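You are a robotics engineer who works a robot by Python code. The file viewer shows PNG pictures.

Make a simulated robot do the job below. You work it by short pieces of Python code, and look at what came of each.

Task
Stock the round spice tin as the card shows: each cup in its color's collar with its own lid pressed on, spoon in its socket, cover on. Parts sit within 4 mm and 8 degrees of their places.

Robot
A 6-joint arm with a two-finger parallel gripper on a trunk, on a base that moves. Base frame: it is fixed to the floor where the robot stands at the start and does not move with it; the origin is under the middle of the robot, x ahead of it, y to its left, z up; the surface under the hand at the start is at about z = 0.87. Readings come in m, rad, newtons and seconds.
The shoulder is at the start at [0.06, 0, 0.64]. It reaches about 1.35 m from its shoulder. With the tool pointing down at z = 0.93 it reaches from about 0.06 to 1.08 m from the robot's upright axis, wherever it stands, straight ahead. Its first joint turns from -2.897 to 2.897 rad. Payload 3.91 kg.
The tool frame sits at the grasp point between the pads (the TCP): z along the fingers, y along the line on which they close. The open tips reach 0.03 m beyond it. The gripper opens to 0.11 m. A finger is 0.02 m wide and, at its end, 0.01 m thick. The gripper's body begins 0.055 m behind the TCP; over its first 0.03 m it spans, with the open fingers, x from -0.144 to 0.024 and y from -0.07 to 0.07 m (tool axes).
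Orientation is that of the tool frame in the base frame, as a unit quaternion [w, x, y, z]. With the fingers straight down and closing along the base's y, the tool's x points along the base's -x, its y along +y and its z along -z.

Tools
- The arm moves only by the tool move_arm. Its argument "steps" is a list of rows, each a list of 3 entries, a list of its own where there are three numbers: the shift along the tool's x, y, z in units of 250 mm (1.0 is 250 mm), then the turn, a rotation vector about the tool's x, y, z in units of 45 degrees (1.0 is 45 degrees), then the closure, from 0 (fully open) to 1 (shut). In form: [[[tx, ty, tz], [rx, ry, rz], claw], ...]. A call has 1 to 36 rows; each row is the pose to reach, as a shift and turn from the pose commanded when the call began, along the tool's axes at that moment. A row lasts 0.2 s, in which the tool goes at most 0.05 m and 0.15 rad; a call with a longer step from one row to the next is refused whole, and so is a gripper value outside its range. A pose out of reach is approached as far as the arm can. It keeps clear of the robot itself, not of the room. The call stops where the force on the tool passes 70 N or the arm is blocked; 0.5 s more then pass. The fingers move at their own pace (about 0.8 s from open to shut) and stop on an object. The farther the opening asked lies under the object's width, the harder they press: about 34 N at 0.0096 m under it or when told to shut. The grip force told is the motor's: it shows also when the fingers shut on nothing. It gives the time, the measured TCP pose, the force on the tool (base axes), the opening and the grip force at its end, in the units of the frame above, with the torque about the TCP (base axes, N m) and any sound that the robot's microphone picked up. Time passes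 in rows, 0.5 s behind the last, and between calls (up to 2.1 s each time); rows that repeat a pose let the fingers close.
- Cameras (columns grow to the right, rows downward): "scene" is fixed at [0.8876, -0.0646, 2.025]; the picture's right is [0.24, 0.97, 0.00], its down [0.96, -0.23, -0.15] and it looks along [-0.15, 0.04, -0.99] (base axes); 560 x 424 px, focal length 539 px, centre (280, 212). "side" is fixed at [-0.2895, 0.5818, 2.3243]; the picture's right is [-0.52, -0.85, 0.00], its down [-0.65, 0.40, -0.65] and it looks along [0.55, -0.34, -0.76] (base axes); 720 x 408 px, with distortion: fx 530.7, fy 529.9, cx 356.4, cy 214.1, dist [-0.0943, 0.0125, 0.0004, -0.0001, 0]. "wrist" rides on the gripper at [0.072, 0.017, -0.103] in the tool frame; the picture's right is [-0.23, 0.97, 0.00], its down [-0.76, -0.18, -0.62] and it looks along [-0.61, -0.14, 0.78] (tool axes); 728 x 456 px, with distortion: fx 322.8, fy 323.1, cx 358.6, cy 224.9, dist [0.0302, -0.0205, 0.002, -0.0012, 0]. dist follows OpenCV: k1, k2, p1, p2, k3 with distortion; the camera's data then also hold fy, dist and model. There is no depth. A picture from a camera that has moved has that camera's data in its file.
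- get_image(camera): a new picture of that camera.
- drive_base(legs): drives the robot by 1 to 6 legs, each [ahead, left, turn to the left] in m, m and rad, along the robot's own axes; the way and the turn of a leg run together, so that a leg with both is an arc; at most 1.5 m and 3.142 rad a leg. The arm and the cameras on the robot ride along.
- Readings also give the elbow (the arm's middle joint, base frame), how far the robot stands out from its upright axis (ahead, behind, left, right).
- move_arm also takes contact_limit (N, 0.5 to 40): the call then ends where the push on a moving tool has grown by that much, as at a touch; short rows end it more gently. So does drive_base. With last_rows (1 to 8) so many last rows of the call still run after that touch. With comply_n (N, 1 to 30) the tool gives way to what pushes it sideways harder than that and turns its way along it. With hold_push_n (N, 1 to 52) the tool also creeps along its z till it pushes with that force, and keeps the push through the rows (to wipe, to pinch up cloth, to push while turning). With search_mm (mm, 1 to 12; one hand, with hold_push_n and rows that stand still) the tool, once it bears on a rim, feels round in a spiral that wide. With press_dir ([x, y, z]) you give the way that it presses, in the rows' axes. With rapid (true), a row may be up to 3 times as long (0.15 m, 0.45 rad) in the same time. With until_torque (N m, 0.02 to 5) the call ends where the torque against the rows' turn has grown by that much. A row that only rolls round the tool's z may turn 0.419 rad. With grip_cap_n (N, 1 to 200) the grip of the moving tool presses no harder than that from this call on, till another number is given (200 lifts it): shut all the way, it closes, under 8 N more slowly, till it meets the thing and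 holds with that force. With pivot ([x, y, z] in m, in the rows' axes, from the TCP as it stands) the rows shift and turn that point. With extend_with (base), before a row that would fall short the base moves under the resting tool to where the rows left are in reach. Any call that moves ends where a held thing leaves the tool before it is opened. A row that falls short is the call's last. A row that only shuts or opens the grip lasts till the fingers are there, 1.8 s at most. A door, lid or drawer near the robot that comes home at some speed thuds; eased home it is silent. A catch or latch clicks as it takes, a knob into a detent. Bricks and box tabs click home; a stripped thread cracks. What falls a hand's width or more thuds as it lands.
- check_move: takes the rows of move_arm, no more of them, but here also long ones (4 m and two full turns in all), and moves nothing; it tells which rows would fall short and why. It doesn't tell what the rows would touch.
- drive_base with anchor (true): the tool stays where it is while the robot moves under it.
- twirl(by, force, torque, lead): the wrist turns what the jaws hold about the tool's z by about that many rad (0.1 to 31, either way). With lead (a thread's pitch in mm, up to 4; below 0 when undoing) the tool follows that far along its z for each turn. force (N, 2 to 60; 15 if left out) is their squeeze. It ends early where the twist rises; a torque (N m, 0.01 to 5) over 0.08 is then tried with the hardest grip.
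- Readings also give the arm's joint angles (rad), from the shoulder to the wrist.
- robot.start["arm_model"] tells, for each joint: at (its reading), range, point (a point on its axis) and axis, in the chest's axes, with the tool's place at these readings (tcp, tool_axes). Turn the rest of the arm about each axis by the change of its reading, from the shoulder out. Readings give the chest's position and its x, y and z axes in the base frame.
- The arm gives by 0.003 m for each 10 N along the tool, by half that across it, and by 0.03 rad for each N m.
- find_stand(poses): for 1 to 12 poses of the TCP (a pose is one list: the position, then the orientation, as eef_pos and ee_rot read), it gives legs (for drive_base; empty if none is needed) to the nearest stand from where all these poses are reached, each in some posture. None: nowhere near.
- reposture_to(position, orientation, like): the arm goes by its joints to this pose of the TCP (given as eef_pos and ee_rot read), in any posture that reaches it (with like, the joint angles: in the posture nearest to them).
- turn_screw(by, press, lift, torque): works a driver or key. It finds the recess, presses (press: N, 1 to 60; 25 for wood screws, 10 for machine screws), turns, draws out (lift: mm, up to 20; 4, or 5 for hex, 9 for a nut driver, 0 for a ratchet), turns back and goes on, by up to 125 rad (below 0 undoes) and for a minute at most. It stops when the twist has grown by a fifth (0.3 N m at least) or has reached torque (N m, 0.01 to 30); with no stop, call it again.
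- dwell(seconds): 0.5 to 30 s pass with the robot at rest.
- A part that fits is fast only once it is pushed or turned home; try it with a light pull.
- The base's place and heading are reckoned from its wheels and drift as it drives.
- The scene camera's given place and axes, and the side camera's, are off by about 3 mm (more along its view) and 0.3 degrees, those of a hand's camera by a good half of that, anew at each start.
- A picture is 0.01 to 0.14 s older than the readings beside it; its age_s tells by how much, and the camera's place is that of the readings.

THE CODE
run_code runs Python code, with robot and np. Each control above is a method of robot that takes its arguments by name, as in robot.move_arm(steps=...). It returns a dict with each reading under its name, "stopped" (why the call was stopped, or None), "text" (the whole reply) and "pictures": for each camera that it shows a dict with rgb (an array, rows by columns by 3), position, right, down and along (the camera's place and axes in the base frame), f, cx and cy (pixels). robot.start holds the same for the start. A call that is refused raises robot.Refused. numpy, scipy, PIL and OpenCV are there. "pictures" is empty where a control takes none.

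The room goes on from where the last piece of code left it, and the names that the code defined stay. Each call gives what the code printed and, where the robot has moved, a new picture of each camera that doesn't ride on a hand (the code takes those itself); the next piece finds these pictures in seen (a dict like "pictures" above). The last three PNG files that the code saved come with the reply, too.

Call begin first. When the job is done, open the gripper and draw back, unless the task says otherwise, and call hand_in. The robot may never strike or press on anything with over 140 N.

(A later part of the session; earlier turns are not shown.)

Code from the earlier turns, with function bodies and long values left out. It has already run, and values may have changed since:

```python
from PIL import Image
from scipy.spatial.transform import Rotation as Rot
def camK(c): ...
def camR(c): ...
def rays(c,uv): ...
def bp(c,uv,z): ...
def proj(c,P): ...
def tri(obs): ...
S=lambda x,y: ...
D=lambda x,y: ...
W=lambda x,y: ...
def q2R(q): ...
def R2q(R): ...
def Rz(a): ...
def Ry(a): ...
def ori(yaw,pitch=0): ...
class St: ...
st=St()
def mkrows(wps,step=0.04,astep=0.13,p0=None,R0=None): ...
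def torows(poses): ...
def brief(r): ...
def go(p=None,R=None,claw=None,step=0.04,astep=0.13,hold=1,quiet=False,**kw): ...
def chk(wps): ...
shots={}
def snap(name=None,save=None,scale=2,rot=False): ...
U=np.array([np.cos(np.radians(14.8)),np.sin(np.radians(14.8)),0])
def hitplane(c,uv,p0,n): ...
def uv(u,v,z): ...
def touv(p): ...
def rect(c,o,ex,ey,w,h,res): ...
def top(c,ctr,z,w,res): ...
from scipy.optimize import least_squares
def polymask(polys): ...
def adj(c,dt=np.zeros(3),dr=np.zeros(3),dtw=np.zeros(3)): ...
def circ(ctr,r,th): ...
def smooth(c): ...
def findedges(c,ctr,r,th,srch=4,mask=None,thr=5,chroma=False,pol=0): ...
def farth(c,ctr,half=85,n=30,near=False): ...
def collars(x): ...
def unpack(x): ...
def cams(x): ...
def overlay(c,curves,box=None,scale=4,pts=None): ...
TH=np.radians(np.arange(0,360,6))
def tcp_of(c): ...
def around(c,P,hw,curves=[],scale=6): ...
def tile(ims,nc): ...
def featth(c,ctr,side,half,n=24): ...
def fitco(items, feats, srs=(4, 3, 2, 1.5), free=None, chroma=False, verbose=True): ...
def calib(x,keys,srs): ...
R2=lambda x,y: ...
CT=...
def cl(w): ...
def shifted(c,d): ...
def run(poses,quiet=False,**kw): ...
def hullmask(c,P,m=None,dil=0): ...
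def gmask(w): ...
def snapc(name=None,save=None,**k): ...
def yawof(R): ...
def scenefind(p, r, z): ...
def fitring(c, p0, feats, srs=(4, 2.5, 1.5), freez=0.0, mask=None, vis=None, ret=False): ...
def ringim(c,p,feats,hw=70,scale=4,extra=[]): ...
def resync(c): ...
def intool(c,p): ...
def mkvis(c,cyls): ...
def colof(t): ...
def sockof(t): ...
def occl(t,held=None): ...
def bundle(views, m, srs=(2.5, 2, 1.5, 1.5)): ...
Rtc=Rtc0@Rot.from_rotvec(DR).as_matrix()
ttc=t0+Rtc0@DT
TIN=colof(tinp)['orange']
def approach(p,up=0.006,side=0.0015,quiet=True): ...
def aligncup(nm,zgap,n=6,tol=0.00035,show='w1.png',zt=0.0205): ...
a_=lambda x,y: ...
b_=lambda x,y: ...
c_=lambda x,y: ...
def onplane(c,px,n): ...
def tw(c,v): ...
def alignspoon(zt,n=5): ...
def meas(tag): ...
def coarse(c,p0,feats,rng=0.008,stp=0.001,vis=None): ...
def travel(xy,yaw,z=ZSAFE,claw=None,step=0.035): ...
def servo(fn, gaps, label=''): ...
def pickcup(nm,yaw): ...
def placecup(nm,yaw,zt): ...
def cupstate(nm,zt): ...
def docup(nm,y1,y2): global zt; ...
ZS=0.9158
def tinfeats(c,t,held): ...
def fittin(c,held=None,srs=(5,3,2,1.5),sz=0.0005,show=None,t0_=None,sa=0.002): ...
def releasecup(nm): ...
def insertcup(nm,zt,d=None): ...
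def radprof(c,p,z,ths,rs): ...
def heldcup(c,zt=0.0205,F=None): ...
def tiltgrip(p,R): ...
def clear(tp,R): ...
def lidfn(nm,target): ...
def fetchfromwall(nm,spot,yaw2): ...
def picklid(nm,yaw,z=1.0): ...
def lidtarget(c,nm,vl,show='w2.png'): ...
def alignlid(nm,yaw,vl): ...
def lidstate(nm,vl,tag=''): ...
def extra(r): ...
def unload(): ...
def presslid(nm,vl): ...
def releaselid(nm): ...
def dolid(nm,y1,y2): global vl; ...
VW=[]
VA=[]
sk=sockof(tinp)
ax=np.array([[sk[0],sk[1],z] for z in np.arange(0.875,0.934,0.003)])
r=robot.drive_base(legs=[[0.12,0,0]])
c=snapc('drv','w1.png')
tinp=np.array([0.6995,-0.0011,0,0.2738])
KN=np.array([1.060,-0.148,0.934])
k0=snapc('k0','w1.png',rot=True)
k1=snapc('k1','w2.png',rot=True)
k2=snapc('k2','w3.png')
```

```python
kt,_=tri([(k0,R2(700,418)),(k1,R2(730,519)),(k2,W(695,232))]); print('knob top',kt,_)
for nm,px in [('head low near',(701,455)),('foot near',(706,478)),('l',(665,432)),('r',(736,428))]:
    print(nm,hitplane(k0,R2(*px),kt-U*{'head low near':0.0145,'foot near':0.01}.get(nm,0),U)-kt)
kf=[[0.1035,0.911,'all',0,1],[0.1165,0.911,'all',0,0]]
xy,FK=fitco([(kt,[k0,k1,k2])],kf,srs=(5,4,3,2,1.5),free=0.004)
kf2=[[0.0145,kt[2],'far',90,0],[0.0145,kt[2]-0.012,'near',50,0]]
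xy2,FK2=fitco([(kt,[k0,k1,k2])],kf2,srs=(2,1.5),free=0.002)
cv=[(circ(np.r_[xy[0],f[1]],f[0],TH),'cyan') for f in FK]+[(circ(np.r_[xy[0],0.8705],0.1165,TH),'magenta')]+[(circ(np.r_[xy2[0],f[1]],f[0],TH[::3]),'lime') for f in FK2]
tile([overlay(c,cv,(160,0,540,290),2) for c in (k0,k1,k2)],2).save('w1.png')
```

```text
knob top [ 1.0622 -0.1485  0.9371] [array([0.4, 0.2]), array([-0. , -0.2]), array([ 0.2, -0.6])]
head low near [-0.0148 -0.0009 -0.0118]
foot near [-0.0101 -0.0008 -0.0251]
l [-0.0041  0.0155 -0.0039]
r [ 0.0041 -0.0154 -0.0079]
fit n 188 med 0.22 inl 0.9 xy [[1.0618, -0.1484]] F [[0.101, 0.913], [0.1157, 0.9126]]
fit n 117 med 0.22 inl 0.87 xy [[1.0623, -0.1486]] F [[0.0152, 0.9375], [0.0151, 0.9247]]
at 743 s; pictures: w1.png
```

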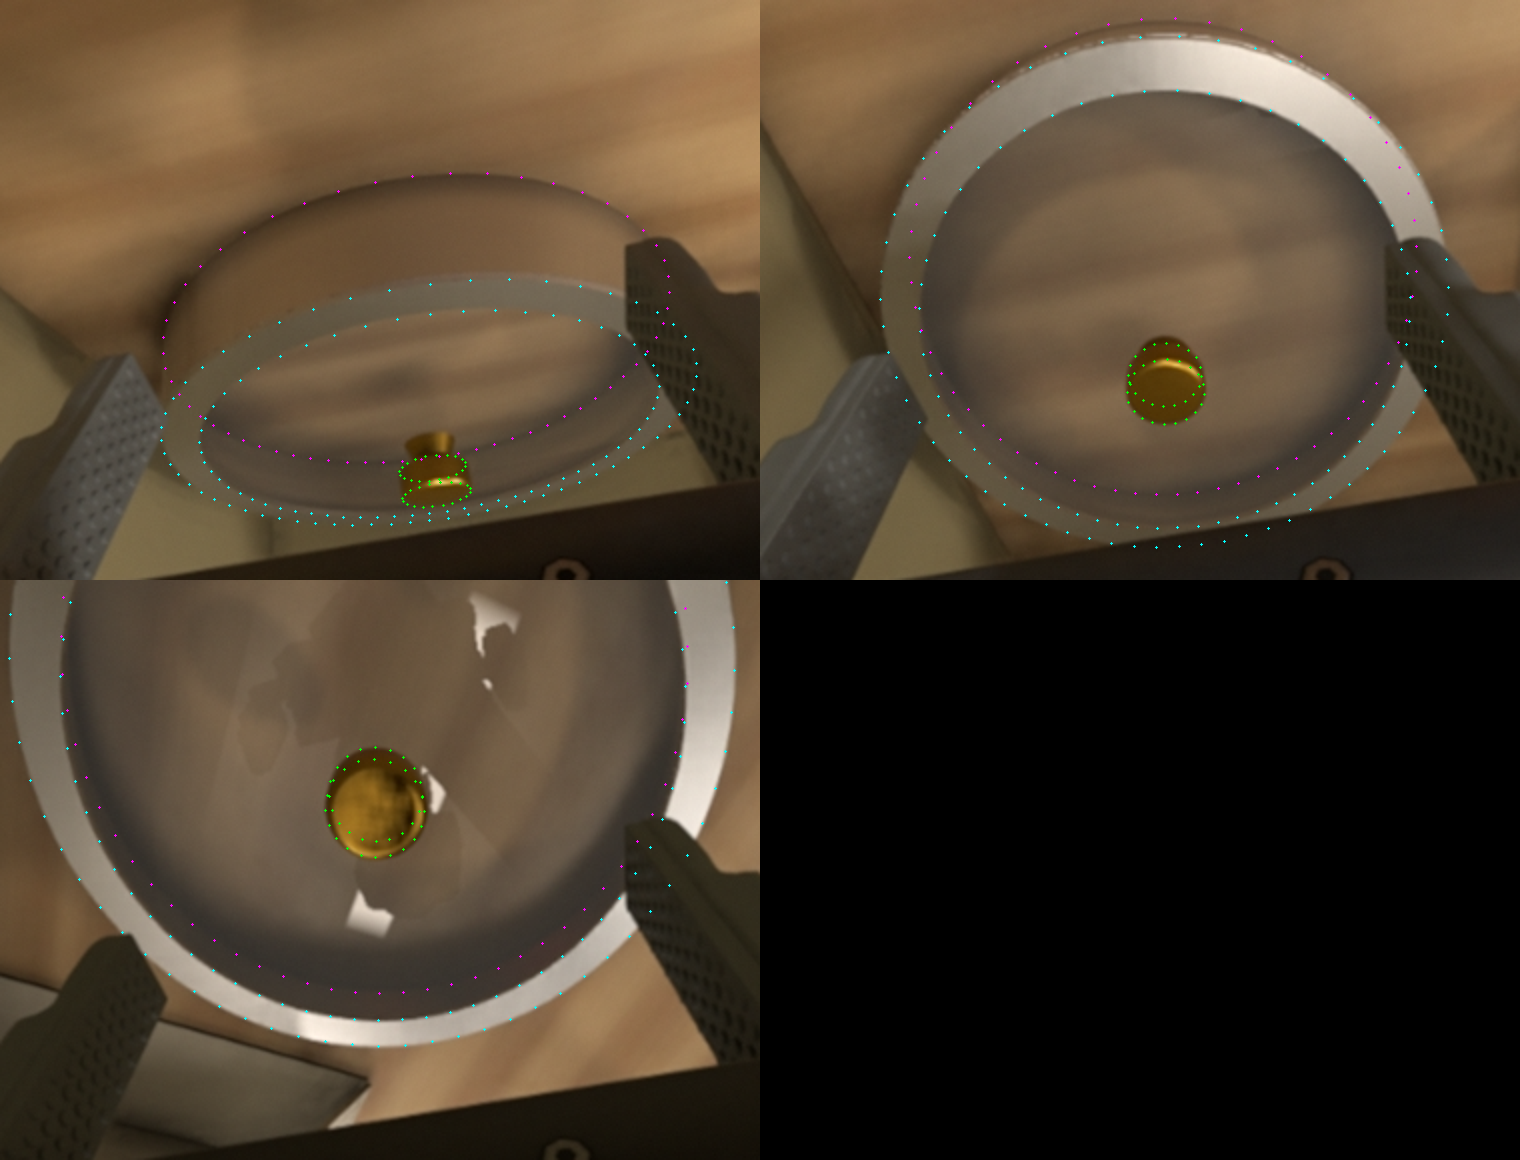

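```python
KF=[(0.0152,0,'far',90,0),(0.0151,-0.0128,'near',55,0)]; AF=[(0.101,-0.0245,'all',0,1)]
kp={'p':np.array([1.0622,-0.1485,0.9375])}; ZK=0.947
resync(k2)
go(np.r_[kp['p'][:2],0.99],claw=cl(0.05),step=0.02,hold=3,quiet=True)
def kfn(c):
    p,q=fitring(c,coarse(c,kp['p'],KF,rng=0.004),KF,srs=(2.5,1.5)); kp['p']=p
    if q[1]<0.5: raise RuntimeError('poor knob fit')
    return np.r_[p[:2],ZK]+st.R@np.array([0,-0.0004,0])-tcp_of(c)[0],(np.round(p,4),np.round(q,2))
servo(kfn,[0.025,0.012,0.005,0.0],'knob')
go(claw=cl(0.037),hold=0,quiet=True)
r=go(claw=1,hold=5,grip_cap_n=33)
c=snapc('kg'); p,q=fitring(c,kp['p'],KF,srs=(3,2,1.5)); vk=intool(c,p); print('in tool',vk*1000,q)
r=go(st.p+[0,0,0.012],step=0.003,hold=3); print(r.get('mean force'))
c=snapc('kl'); p,q=fitring(c,tw(c,vk),KF,srs=(3,2,1.5)); print('lifted',intool(c,p)*1000,q)
cv=[(circ(p+[0,0,f[1]],f[0],TH),'cyan') for f in KF+AF]+[(circ(p+[0,0,-0.0249],0.1157,TH),'magenta')]
overlay(c,cv,(0,0,728,320),2).save('w1.png')
c=shots['kg']; p=tw(c,vk); cv=[(circ(p+[0,0,f[1]],f[0],TH),'cyan') for f in KF+AF]+[(circ(p+[0,0,-0.0249],0.1157,TH),'magenta')]
overlay(c,cv,(0,0,728,320),2).save('w2.png')
```

```text
knob err [  2.4  -0.7 -42. ] aim-mean [0. 0. 0.] (array([ 1.063 , -0.1485,  0.9375]), array([58.  ,  0.79]))
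   knob err [  0.3  -0.2 -25. ] aim-mean [0. 0. 0.] (array([ 1.0627, -0.1487,  0.9375]), array([58.  ,  0.55]))
   knob err [ -0.8  -1.  -11.5] aim-mean [-0.4 -0.5  0.3] (array([ 1.062 , -0.1484,  0.9375]), array([43. ,  0.7]))
   knob err [-0.4 -0.9 -3. ] aim-mean [-0.3 -0.6  1.3] (array([ 1.0626, -0.1492,  0.9375]), array([42.  ,  0.69]))
t=750.1 pos [ 1.0629 -0.1484  0.9459] dRot [-0.11  0.04 -0.24] F [-0.9, -1.2, 0.8] T [-0.16, 0.15, 0.04] w 0.0312 gf 33.3 stop None
in tool [0.1048 1.7527 8.4189] (29, 0.6206896551724138)
t=751.6 pos [ 1.062  -0.1505  0.9577] dRot [-0.11  0.04 -0.24] F [0.1, 0.4, -3.7] T [0.01, 0.0, -0.03] w 0.0312 gf 33.9 stop None
[-0.42, 0.19, -3.83]
lifted [0.2491 1.7917 8.419 ] (32, 0.65625)
at 752 s; pictures: scene, side, w1.png, w2.png
```

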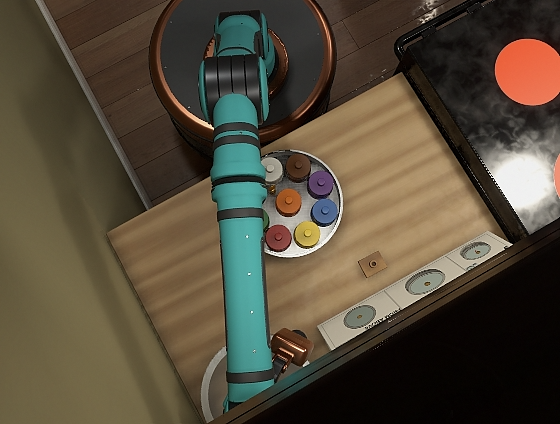

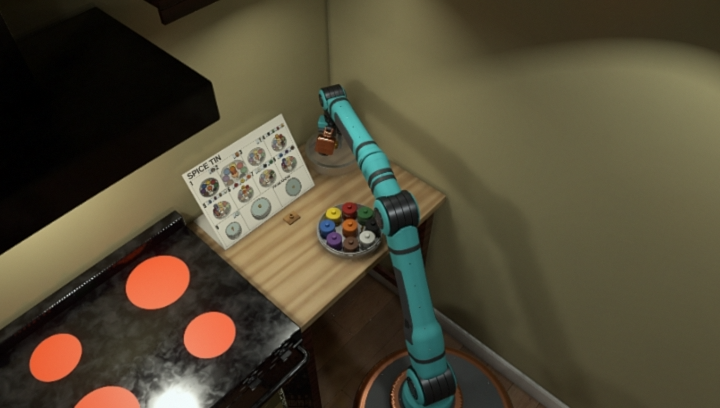

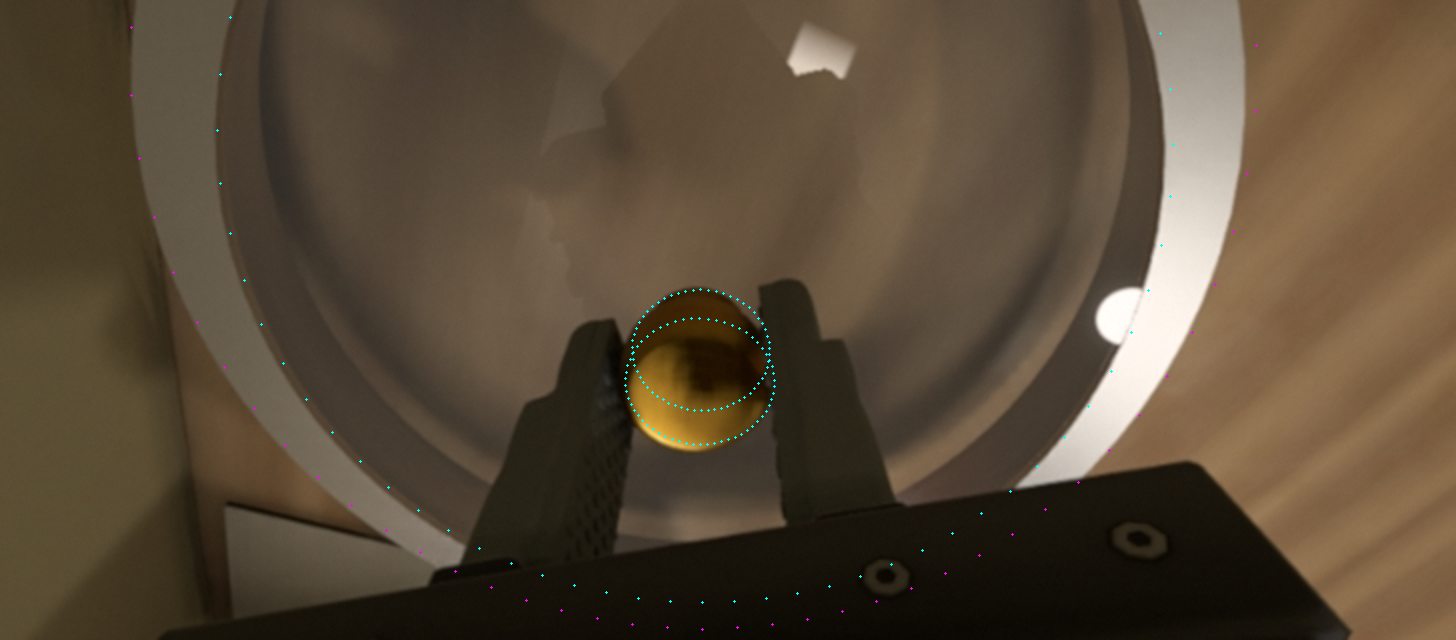

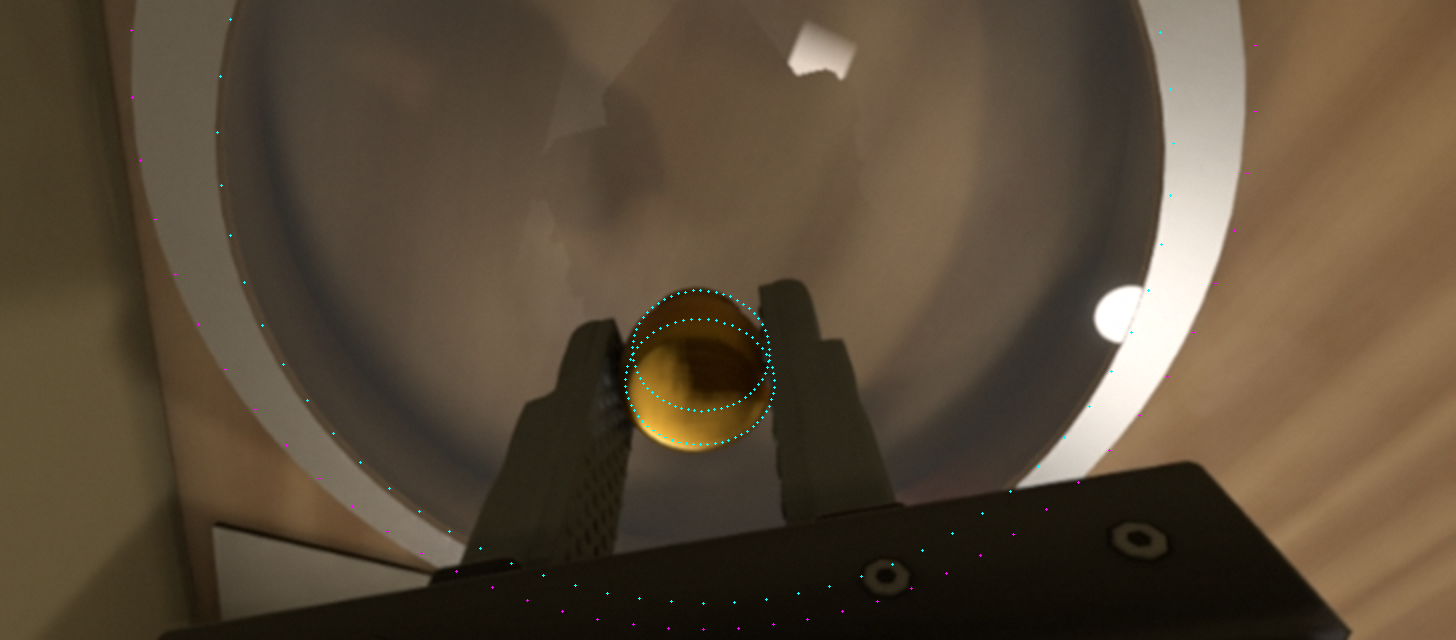

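```python
def fitcover(c,v0,srs=(6,4,2.5,1.5),tilt=True):
    # cover top centre in the tool frame + two tilts, from both annulus edges
    CTm=dict(CT); CTm['rgb']=c['rgb']; CTm['sm']=smooth(c); x=np.array(v0,float)
    def camx(x):
        Rm=Rot.from_rotvec([x[3],x[4],0]).as_matrix(); d=dict(CTm); d['position']=Rm.T@(ttc-x[:3]); d['right'],d['down'],d['along']=(Rm.T@Rtc).T; return d
    th0=np.radians(np.arange(0,360,1.5))
    for sr in srs:
        d=camx(x); obs=[(r_,)+findedges(d,np.zeros(3),r_,th0,sr,c['mask'],thr=4) for r_ in (0.101,0.1157)]
        def raw(x): d=camx(x); return np.concatenate([((proj(d,circ(np.zeros(3),r_,th))-e)*n).sum(1) for r_,th,e,n in obs])
        def res(x):
            r=raw(x)/max(0.4,sr/4); return np.r_[np.sign(r)*np.sqrt(np.log1p(r*r))*0.6,x[3:]/(0.01 if tilt else 1e-5),(x[2]-v0[2])/0.001]
        x=least_squares(res,x,x_scale=1e-3).x
    rr=raw(x); return x,(len(rr),round(float((abs(rr)<0.7).mean()),2))
for k in ['kg','kl']:
    for tl in (True,False):
        x_,q=fitcover(shots[k],[0,0.0004,0.0333,0,0],tilt=tl); print(k,x_[:3]*1000,np.degrees(x_[3:]),q, 'tool tilt',np.degrees(Rot.from_matrix(shots[k]['Rf']@ori(140).T).as_rotvec()))
go(st.p+[0,0,0.02],step=0.008,hold=0,quiet=True)
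go(uv(0.90,-0.41,1.02),step=0.015,hold=0,quiet=True)
go(uv(0.80,-0.37,1.04),step=0.018,hold=0,quiet=True)
go(np.r_[tinp[:2],1.04],step=0.018,hold=1,quiet=True)
go(np.r_[tinp[:2],1.025],step=0.01,hold=3)
c=snapc('kc0'); xk,q=fitcover(c,[0,0.0004,0.0333,0,0]); print(xk[:3]*1000,np.degrees(xk[3:]),q)
def covermask(c,xk):
    pc=tw(c,xk[:3]); m=np.ones((456,728),np.uint8); hm=hullmask(c,circ(pc,0.099,TH)); hb=hullmask(c,circ(pc-[0,0,0.0423],0.111,TH)); m[(hm>0)&(hb>0)]=0
    hullmask(c,np.vstack([circ(pc+[0,0,0.026],0.018,TH),circ(pc,0.016,TH)]),m)
    d=dict(c); d['mask']=np.maximum(m,c['mask']); return d,pc
d,pc=covermask(c,xk); t,qt=fittin(d,show='w2.png'); print(t,qt,pc)
Image.fromarray(c['rgb']).resize((1456,912),Image.BICUBIC).save('w1.png')
```

```text
kg [ 0.01    0.398  33.3856] [ 0.0784 -0.9881] (175, 0.79) tool tilt [-0.0201 -0.0214 -0.2729]
kg [-0.9964  0.2986 33.0645] [ 0. -0.] (169, 0.82) tool tilt [-0.0201 -0.0214 -0.2729]
kl [ 0.0561  0.4037 33.4014] [ 0.1253 -0.9987] (177, 0.78) tool tilt [-0.0425  0.0041 -0.153 ]
kl [-1.1692  0.08   33.141 ] [-0. -0.] (169, 0.74) tool tilt [-0.0425  0.0041 -0.153 ]
t=761.2 pos [ 0.6976 -0.0012  1.0251] dRot [-0.15 -0.07 -0.24] F [0.7, -0.5, -3.8] T [0.01, 0.02, 0.03] w 0.0312 gf 33.7 stop None
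[-0.1788  0.4237 33.2845] [ 0.1098 -0.9185] (170, 0.94)
[ 0.6986 -0.0009  0.0007  0.275 ] (118, 0.81) [ 0.697  -0.0006  0.9912]
at 761 s; pictures: scene, side, w2.png, w1.png
```

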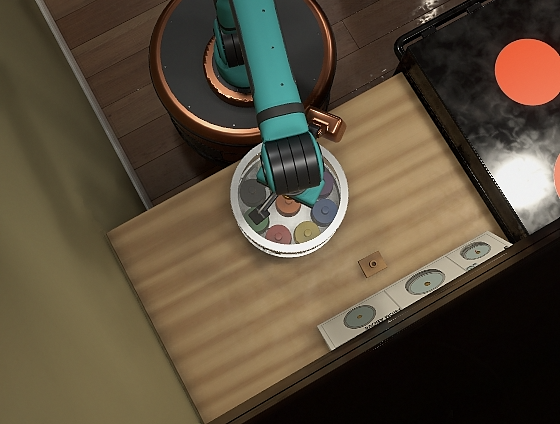

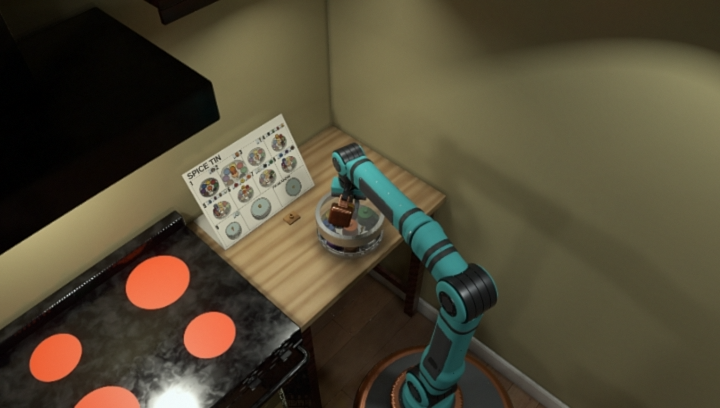

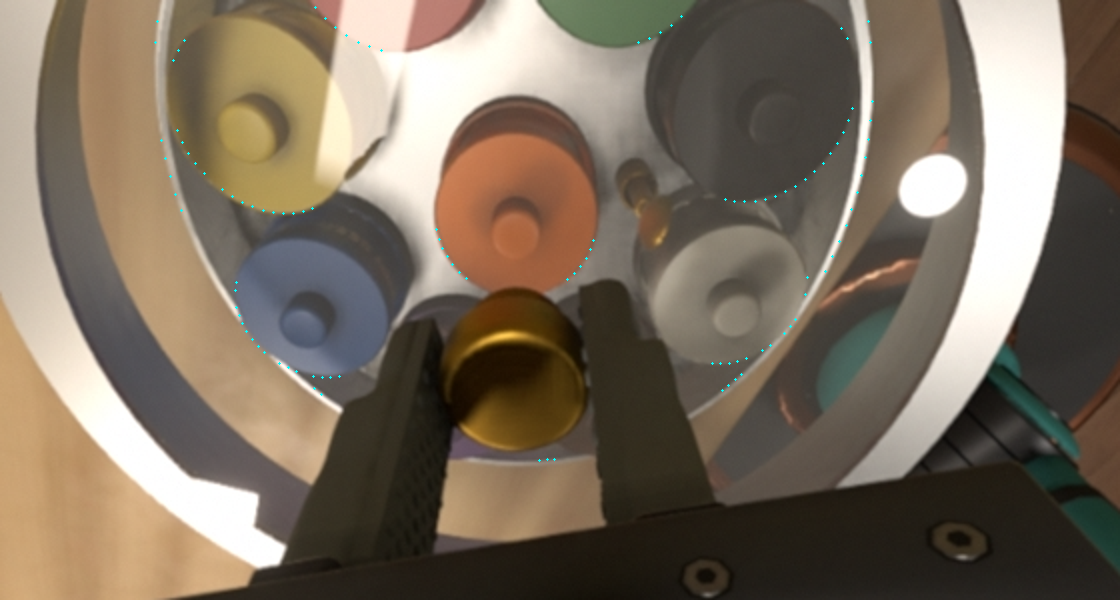

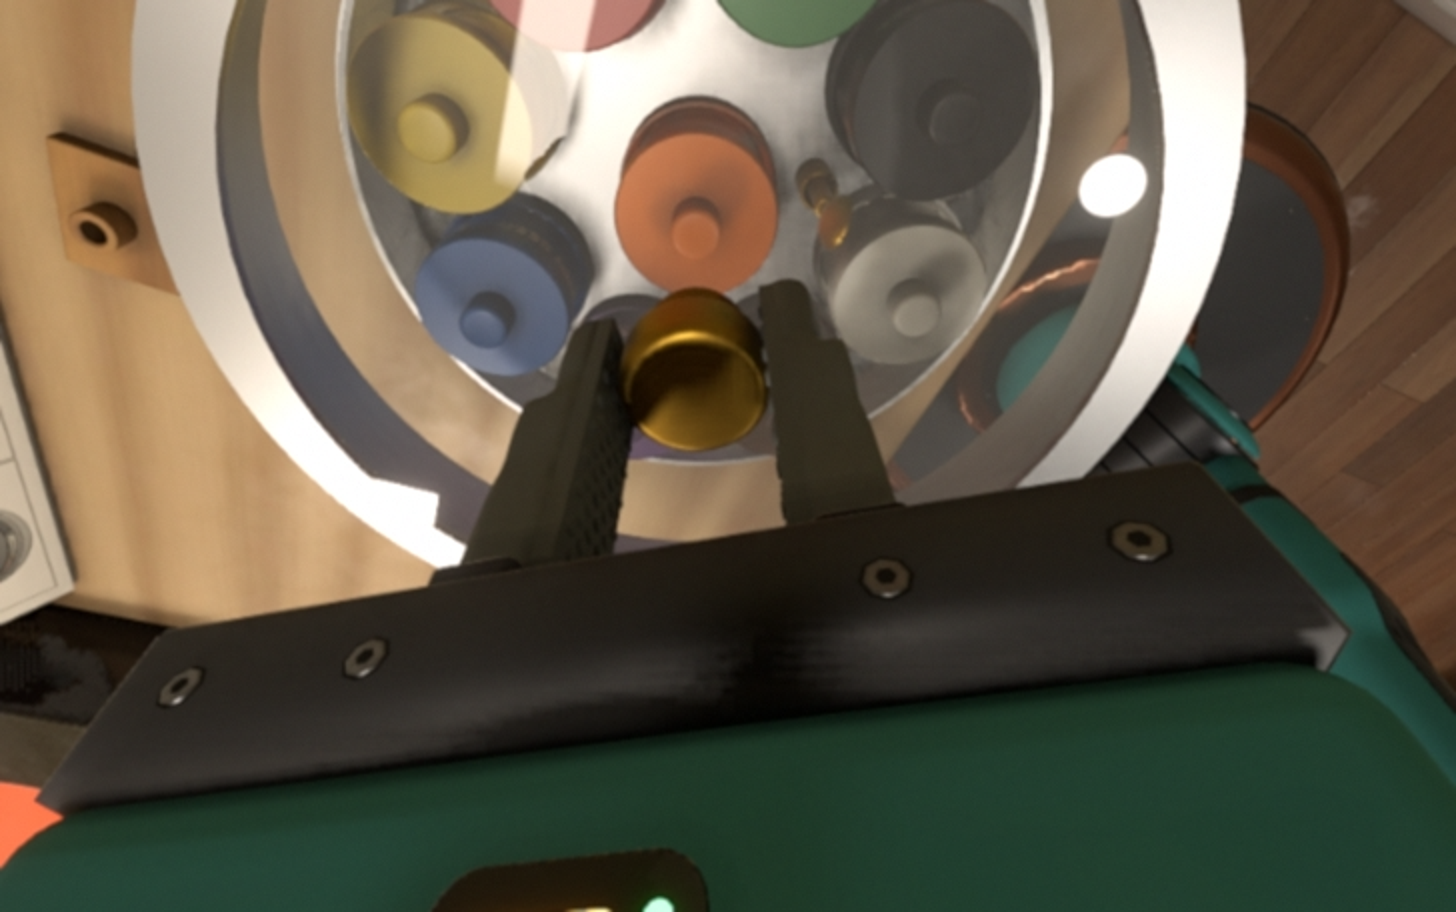

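```python
for k in ['last','k2']:
    cc=shots[k]; v=intool(cc,np.array([1.0623,-0.1488,0.9128]))
    x_,q=fitcover(cc,np.r_[v,0,0]); print(k,v*1000,x_[:3]*1000,np.degrees(x_[3:]),q,'level would be',np.degrees(Rot.from_matrix(cc['Rf'].T@ori(yawof(cc['Rf']))).as_rotvec()))
a,b=shots['kg']['rgb'].astype(int),shots['kc0']['rgb'].astype(int)
pc=tw(c,[0,0.0004,0.0333])
around(c,tw(c,[0,0,0.015]),60,[(circ(tw(c,[0,0.0004,0.0084]),0.016,TH),'cyan'),(circ(tw(c,[0,0.0004,0.0212]),0.016,TH),'magenta')],8).save('w1.png')
```

```text
last [-0.0777  1.0068 37.2376] [ 0.7977  1.3184 38.1869] [ 0.3832 -0.8179] (169, 0.79) level would be [0.379  0.1568 0.0005]
k2 [  1.3712  -0.982  120.5622] [  0.9626  -0.846  120.4781] [ 0.384  -0.0813] (279, 1.0) level would be [0.3217 0.1256 0.0004]
at 761 s; pictures: w1.png
```

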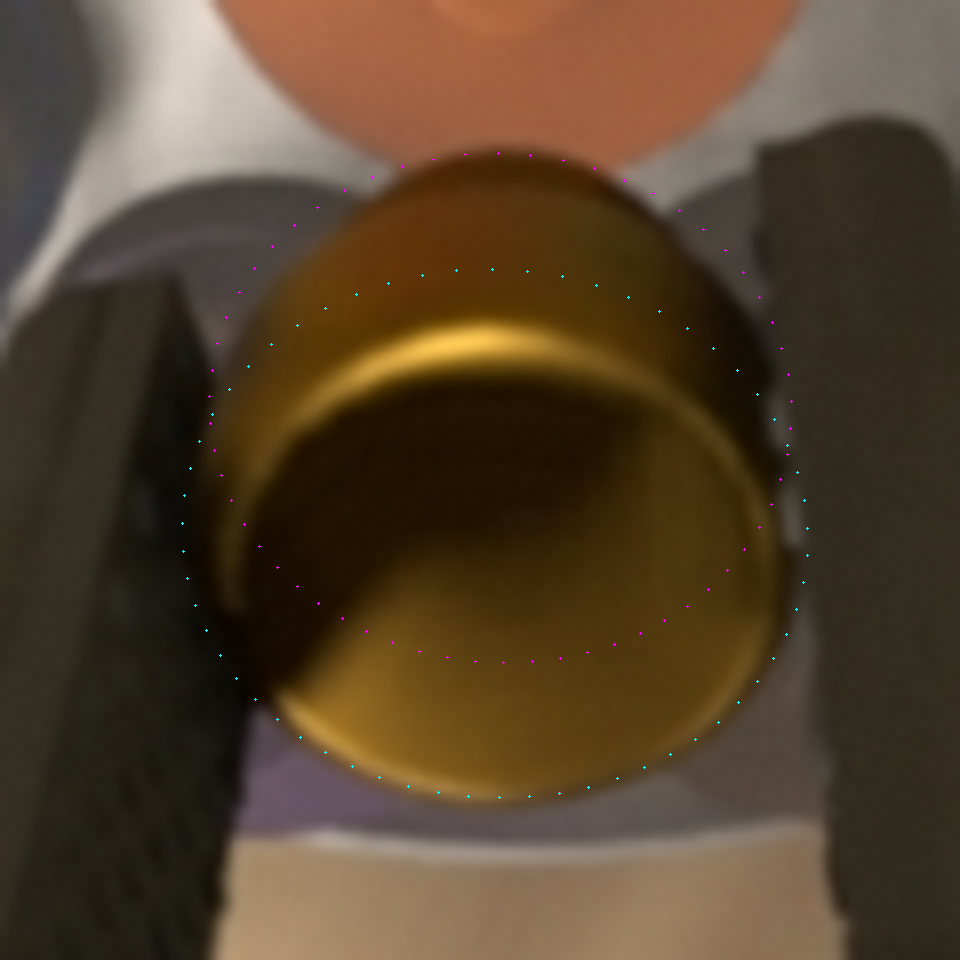

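```python
xk=np.array([-0.0009,0.0003,0.0331,0,0]); ZCOV=0.8982+0.0423
def cfn(c):
    d,pc=covermask(c,xk); t,qt=fittin(d,show='w2.png')
    if qt[1]<0.5: raise RuntimeError('poor fit')
    return np.r_[t[:2],ZCOV+t[2]]-pc,(t,qt)
m=servo(cfn,[0.033,0.024,0.018,0.015,0.013],'cover')
r=go(st.p-[0,0,0.02],step=0.001,hold=0,contact_limit=4); print(extra(r))
c=snapc('kc1'); e,info=cfn(c); print('left to go',e*1000,info)
x_,q=fitcover(c,[0,0.0004,0.0333,0,0]); print(x_[:3]*1000,np.degrees(x_[3:]),q)
```

```text
cover err [  2.1  -0.9 -50.1] aim-mean [0. 0. 0.] (array([ 0.6987, -0.001 ,  0.0007,  0.2747]), (114, 0.82))
   cover err [ -0.6   0.3 -31.8] aim-mean [0. 0. 0.] (array([ 0.6991, -0.0014,  0.0004,  0.2772]), (121, 0.72))
   cover err [  0.6  -0.2 -24.2] aim-mean [ 0.3 -0.1 -0.1] (array([ 0.6993, -0.001 ,  0.0002,  0.2761]), (116, 0.68))
   cover err [  0.9   0.1 -17.7] aim-mean [0.6 0.1 0.2] (array([ 0.6973, -0.001 ,  0.    ,  0.2763]), (117, 0.67))
   cover err [  0.4  -1.  -14.1] aim-mean [ 0.3 -0.8  0.7] (array([ 0.6989, -0.0019, -0.0002,  0.2758]), (110, 0.62))
t=768.4 pos [ 0.6995 -0.0013  0.9734] dRot [-0.15 -0.07 -0.35] F [0.0, 0.1, -2.1] T [0.12, -0.09, 0.04] w 0.0312 gf 33.9 stop stopped in row 16: the force on the tool changed by as much as was asked; the commanded pose now lies on the row's line, as far along as the tool got
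["stopped in row 16: the force on the tool changed by as much as was asked; the commanded pose now lies on the row's line, as far along as the tool got"]
left to go [-0.4296 -0.8476 -0.1884] (array([ 0.6982, -0.0011,  0.0004,  0.2753]), (38, 0.66))
[-0.2492  0.3803 33.2662] [ 0.0447 -0.8939] (170, 0.91)
at 768 s; pictures: scene, side, w2.png
```

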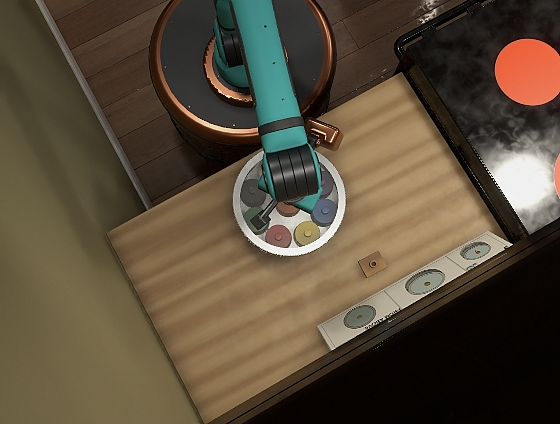

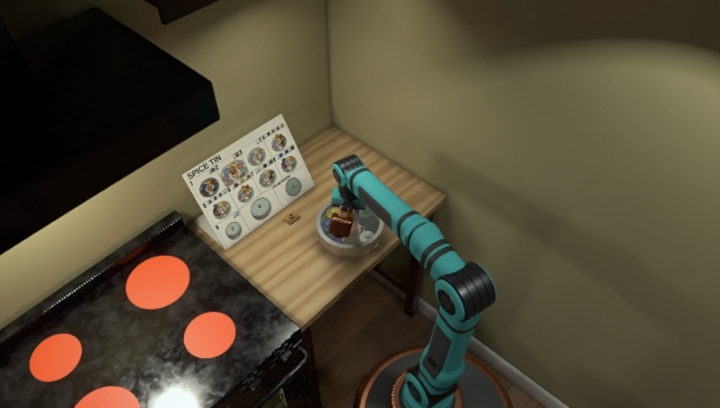

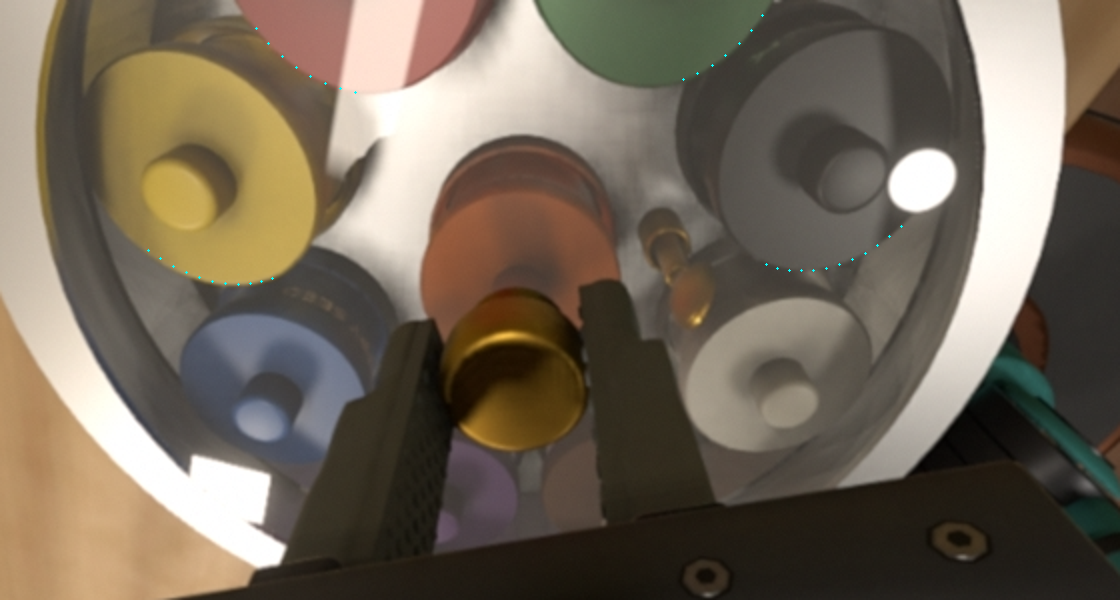

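```python
for F_ in (8,18):
    r=robot.move_arm(steps=[[[0,0,0],[0,0,0],1.0]]*12,hold_push_n=F_); st.last=r; brief(r); print(extra(r))
    c=snapc('kc2'); e,info=cfn(c); x_,q=fitcover(c,[0,0.0004,0.0333,0,0]); print('left',e*1000,info,x_[:3]*1000,np.degrees(x_[3:]),q)
    if r.get('heard'): break
```

```text
t=771.0 pos [ 0.6997 -0.001   0.9733] dRot [-0.15 -0.07 -0.35] F [-0.1, -1.3, 3.2] T [0.0, -0.03, -0.03] w 0.0312 gf 34.1 stop None
['mean force: [-0.5, -0.74, 3.02]']
left [-0.6787 -1.0699 -0.2344] (array([ 0.6981, -0.0011,  0.0003,  0.2753]), (37, 0.68)) [-0.3133  0.3475 33.1409] [ 0.0833 -0.8577] (171, 0.91)
t=773.6 pos [ 0.6996 -0.001   0.9733] dRot [-0.15 -0.07 -0.35] F [-1.0, -1.8, 12.7] T [-0.13, 0.07, 0.06] w 0.0312 gf 33.7 stop None
['mean force: [0.12, -0.82, 12.65]']
left [-0.6958 -1.042  -0.2509] (array([ 0.6981, -0.0011,  0.0003,  0.2752]), (37, 0.68)) [-0.2988  0.3607 33.1439] [ 0.0918 -0.9696] (173, 0.9)
at 774 s; pictures: scene, side, w2.png
```

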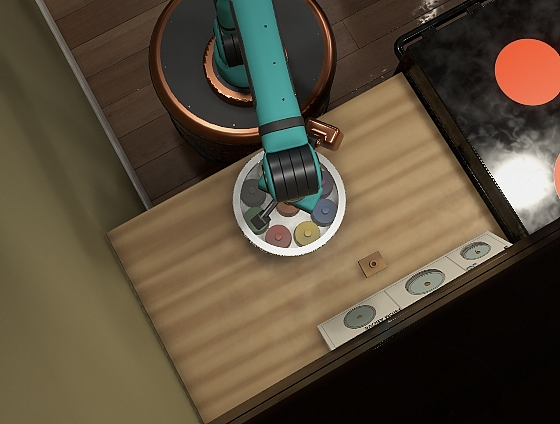

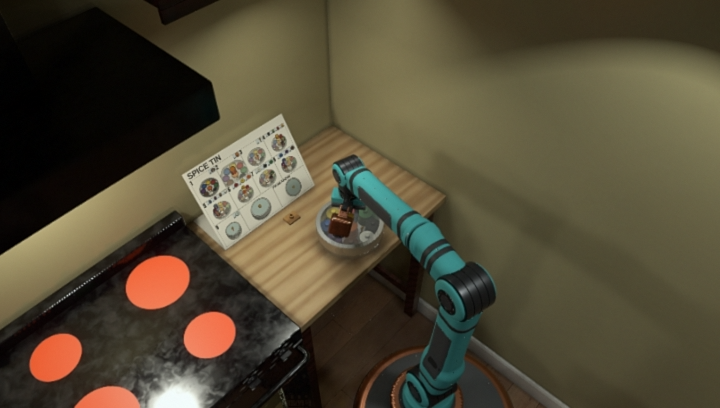

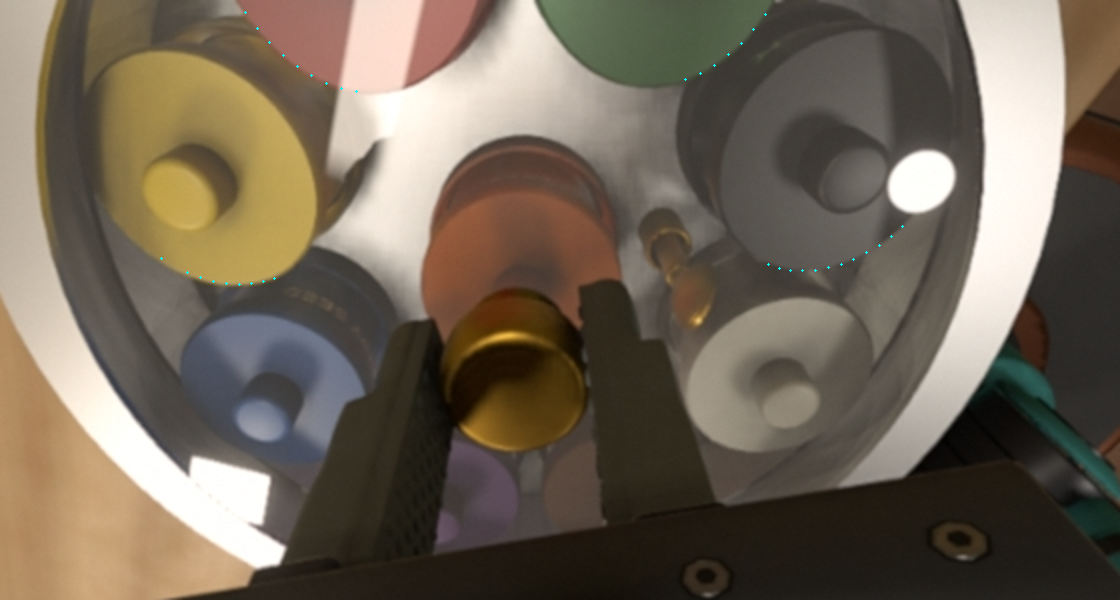

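```python
r=robot.move_arm(steps=[[[0,0,0],[0,0,0],1.0]]*16,hold_push_n=32); st.last=r; brief(r); print(extra(r))
c=snapc('kc3'); e,info=cfn(c); x_,q=fitcover(c,[0,0.0004,0.0333,0,0]); print('left',e*1000,info,x_[:3]*1000,np.degrees(x_[3:]),q)
unload()
go(claw=cl(0.048),hold=4)
go(st.p+[0,0,0.03],step=0.006,hold=0,quiet=True)
go(st.p+[0,0,0.06],claw=0,step=0.02,hold=3,quiet=True)
f0=snapc('f0','w1.png'); resync(f0)
travel(uv(0.66,-0.18,0),15,z=1.10); go(hold=2,quiet=True); f1=snapc('f1')
go(uv(0.55,-0.18,1.10),ori(15,10),quiet=True)
go(uv(0.52,-0.18,1.0),ori(15,36),step=0.025,hold=2); f2=snapc('f2','w2.png',rot=True)
```

```text
t=777.1 pos [ 0.6998 -0.0008  0.9714] dRot [-0.19 -0.18 -0.35] F [-1.2, -2.7, 26.8] T [-0.01, 0.05, -0.06] w 0.0312 gf 33.7 stop None
['mean force: [-0.97, -0.92, 26.31]']
left [-0.3529 -1.3362  2.5106] (array([ 0.6995, -0.0007,  0.0004,  0.2749]), (39, 0.74)) [-0.2815  0.4384 31.9448] [ 0.0282 -1.0903] (171, 0.92)
  unload [-1.4, -1.0, 9.9] [-2.18, -0.32, 11.46]
  unload [-2.1, -0.4, 5.8] [-1.71, -1.09, 5.77]
  unload [1.4, -0.9, 0.9] [0.97, -1.41, 2.05]
t=781.4 pos [ 0.6993 -0.0004  0.971 ] dRot [-0.11  0.04 -0.35] F [-0.1, -0.4, -0.3] T [-0.02, -0.03, 0.0] w 0.0484 gf 0.1 stop None
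t=793.0 pos [ 0.5466 -0.0443  1.0009] dRot [-0.18  0.02 -0.31] F [0.7, 0.6, -0.7] T [0.0, -0.01, 0.0] w 0.1099 gf 0.0 stop None
at 793 s; pictures: scene, side, w1.png, w2.png
```

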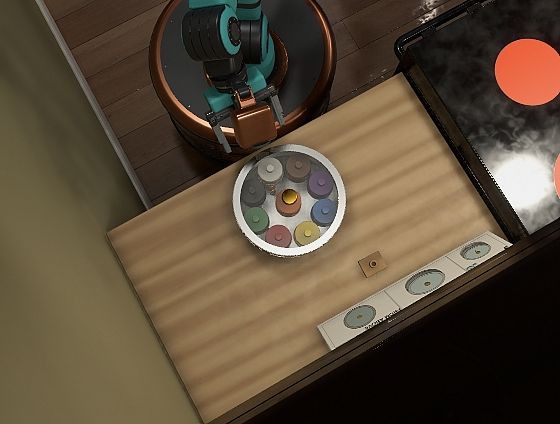

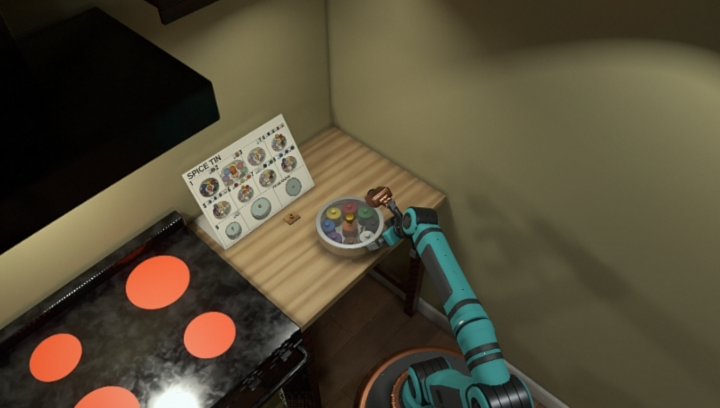

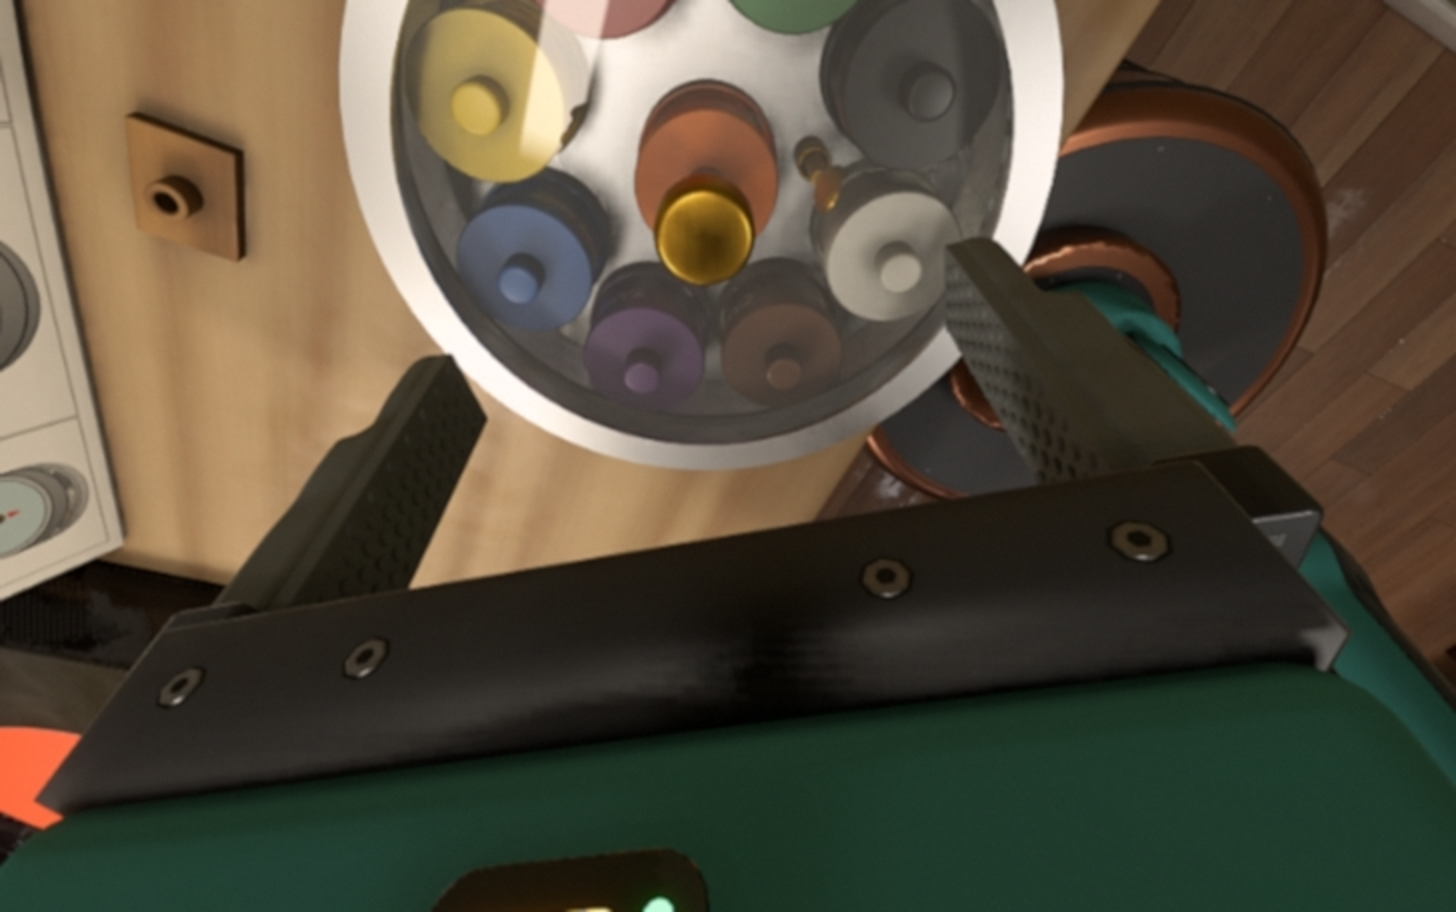

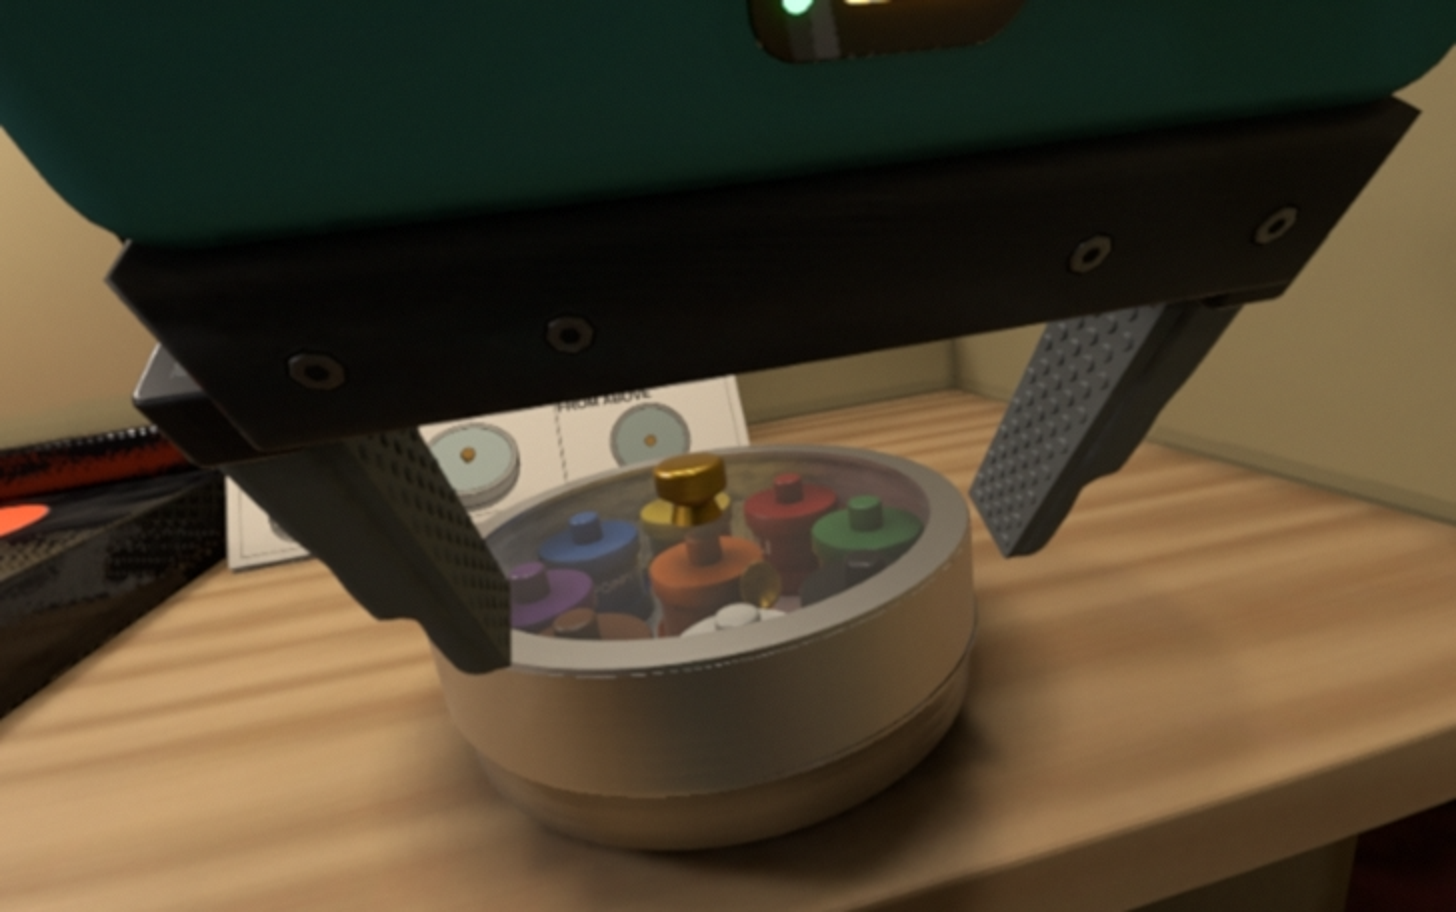

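```python
for cc in (f0,f1):
    pc0=np.r_[tinp[:2],0.9405]; x_,q=fitcover(cc,np.r_[intool(cc,pc0),0,0]); pc=tw(cc,x_[:3])
    n=cc['Rf']@Rot.from_rotvec([x_[3],x_[4],0]).as_matrix()[:,2]
    m=np.ones((456,728),np.uint8); m[hullmask(cc,circ(pc,0.098,TH))>0]=0; hullmask(cc,np.vstack([circ(pc+[0,0,0.026],0.018,TH),circ(pc,0.016,TH)]),m)
    d=dict(cc); d['mask']=np.maximum(m,cc['mask']); t,qt=fittin(d)
    print('cover rel tin mm',np.round((pc-np.r_[t[:2],ZCOV+t[2]])*1000,1),'tilt deg',round(np.degrees(np.arccos(abs(n[2]))),2),q,qt)
Image.fromarray(f1['rgb']).resize((1456,912),Image.BICUBIC).rotate(180).save('w1.png')
go(uv(0.52,-0.15,1.12),ori(15,10),quiet=True)
go([0.56,0.14,1.20],ori(0,0),claw=0,hold=3)
s=robot.get_image(camera='scene')['pictures']['scene']
Image.fromarray(s['rgb']).crop((90,70,540,424)).resize((1350,1062),Image.LANCZOS).save('w2.png')
```

```text
cover rel tin mm [-0.6  1.4 -0.9] tilt deg 0.12 (283, 1.0) (129, 0.78)
cover rel tin mm [-0.1  1.4 -0.5] tilt deg 0.06 (315, 1.0) (177, 0.85)
t=796.6 pos [0.5601 0.1382 1.2041] dRot [-0.11 -0.    0.  ] F [-0.5, 0.5, 0.7] T [0.0, 0.03, -0.01] w 0.1099 gf 0.1 stop None
at 797 s; pictures: scene, side, w1.png, w2.png
```

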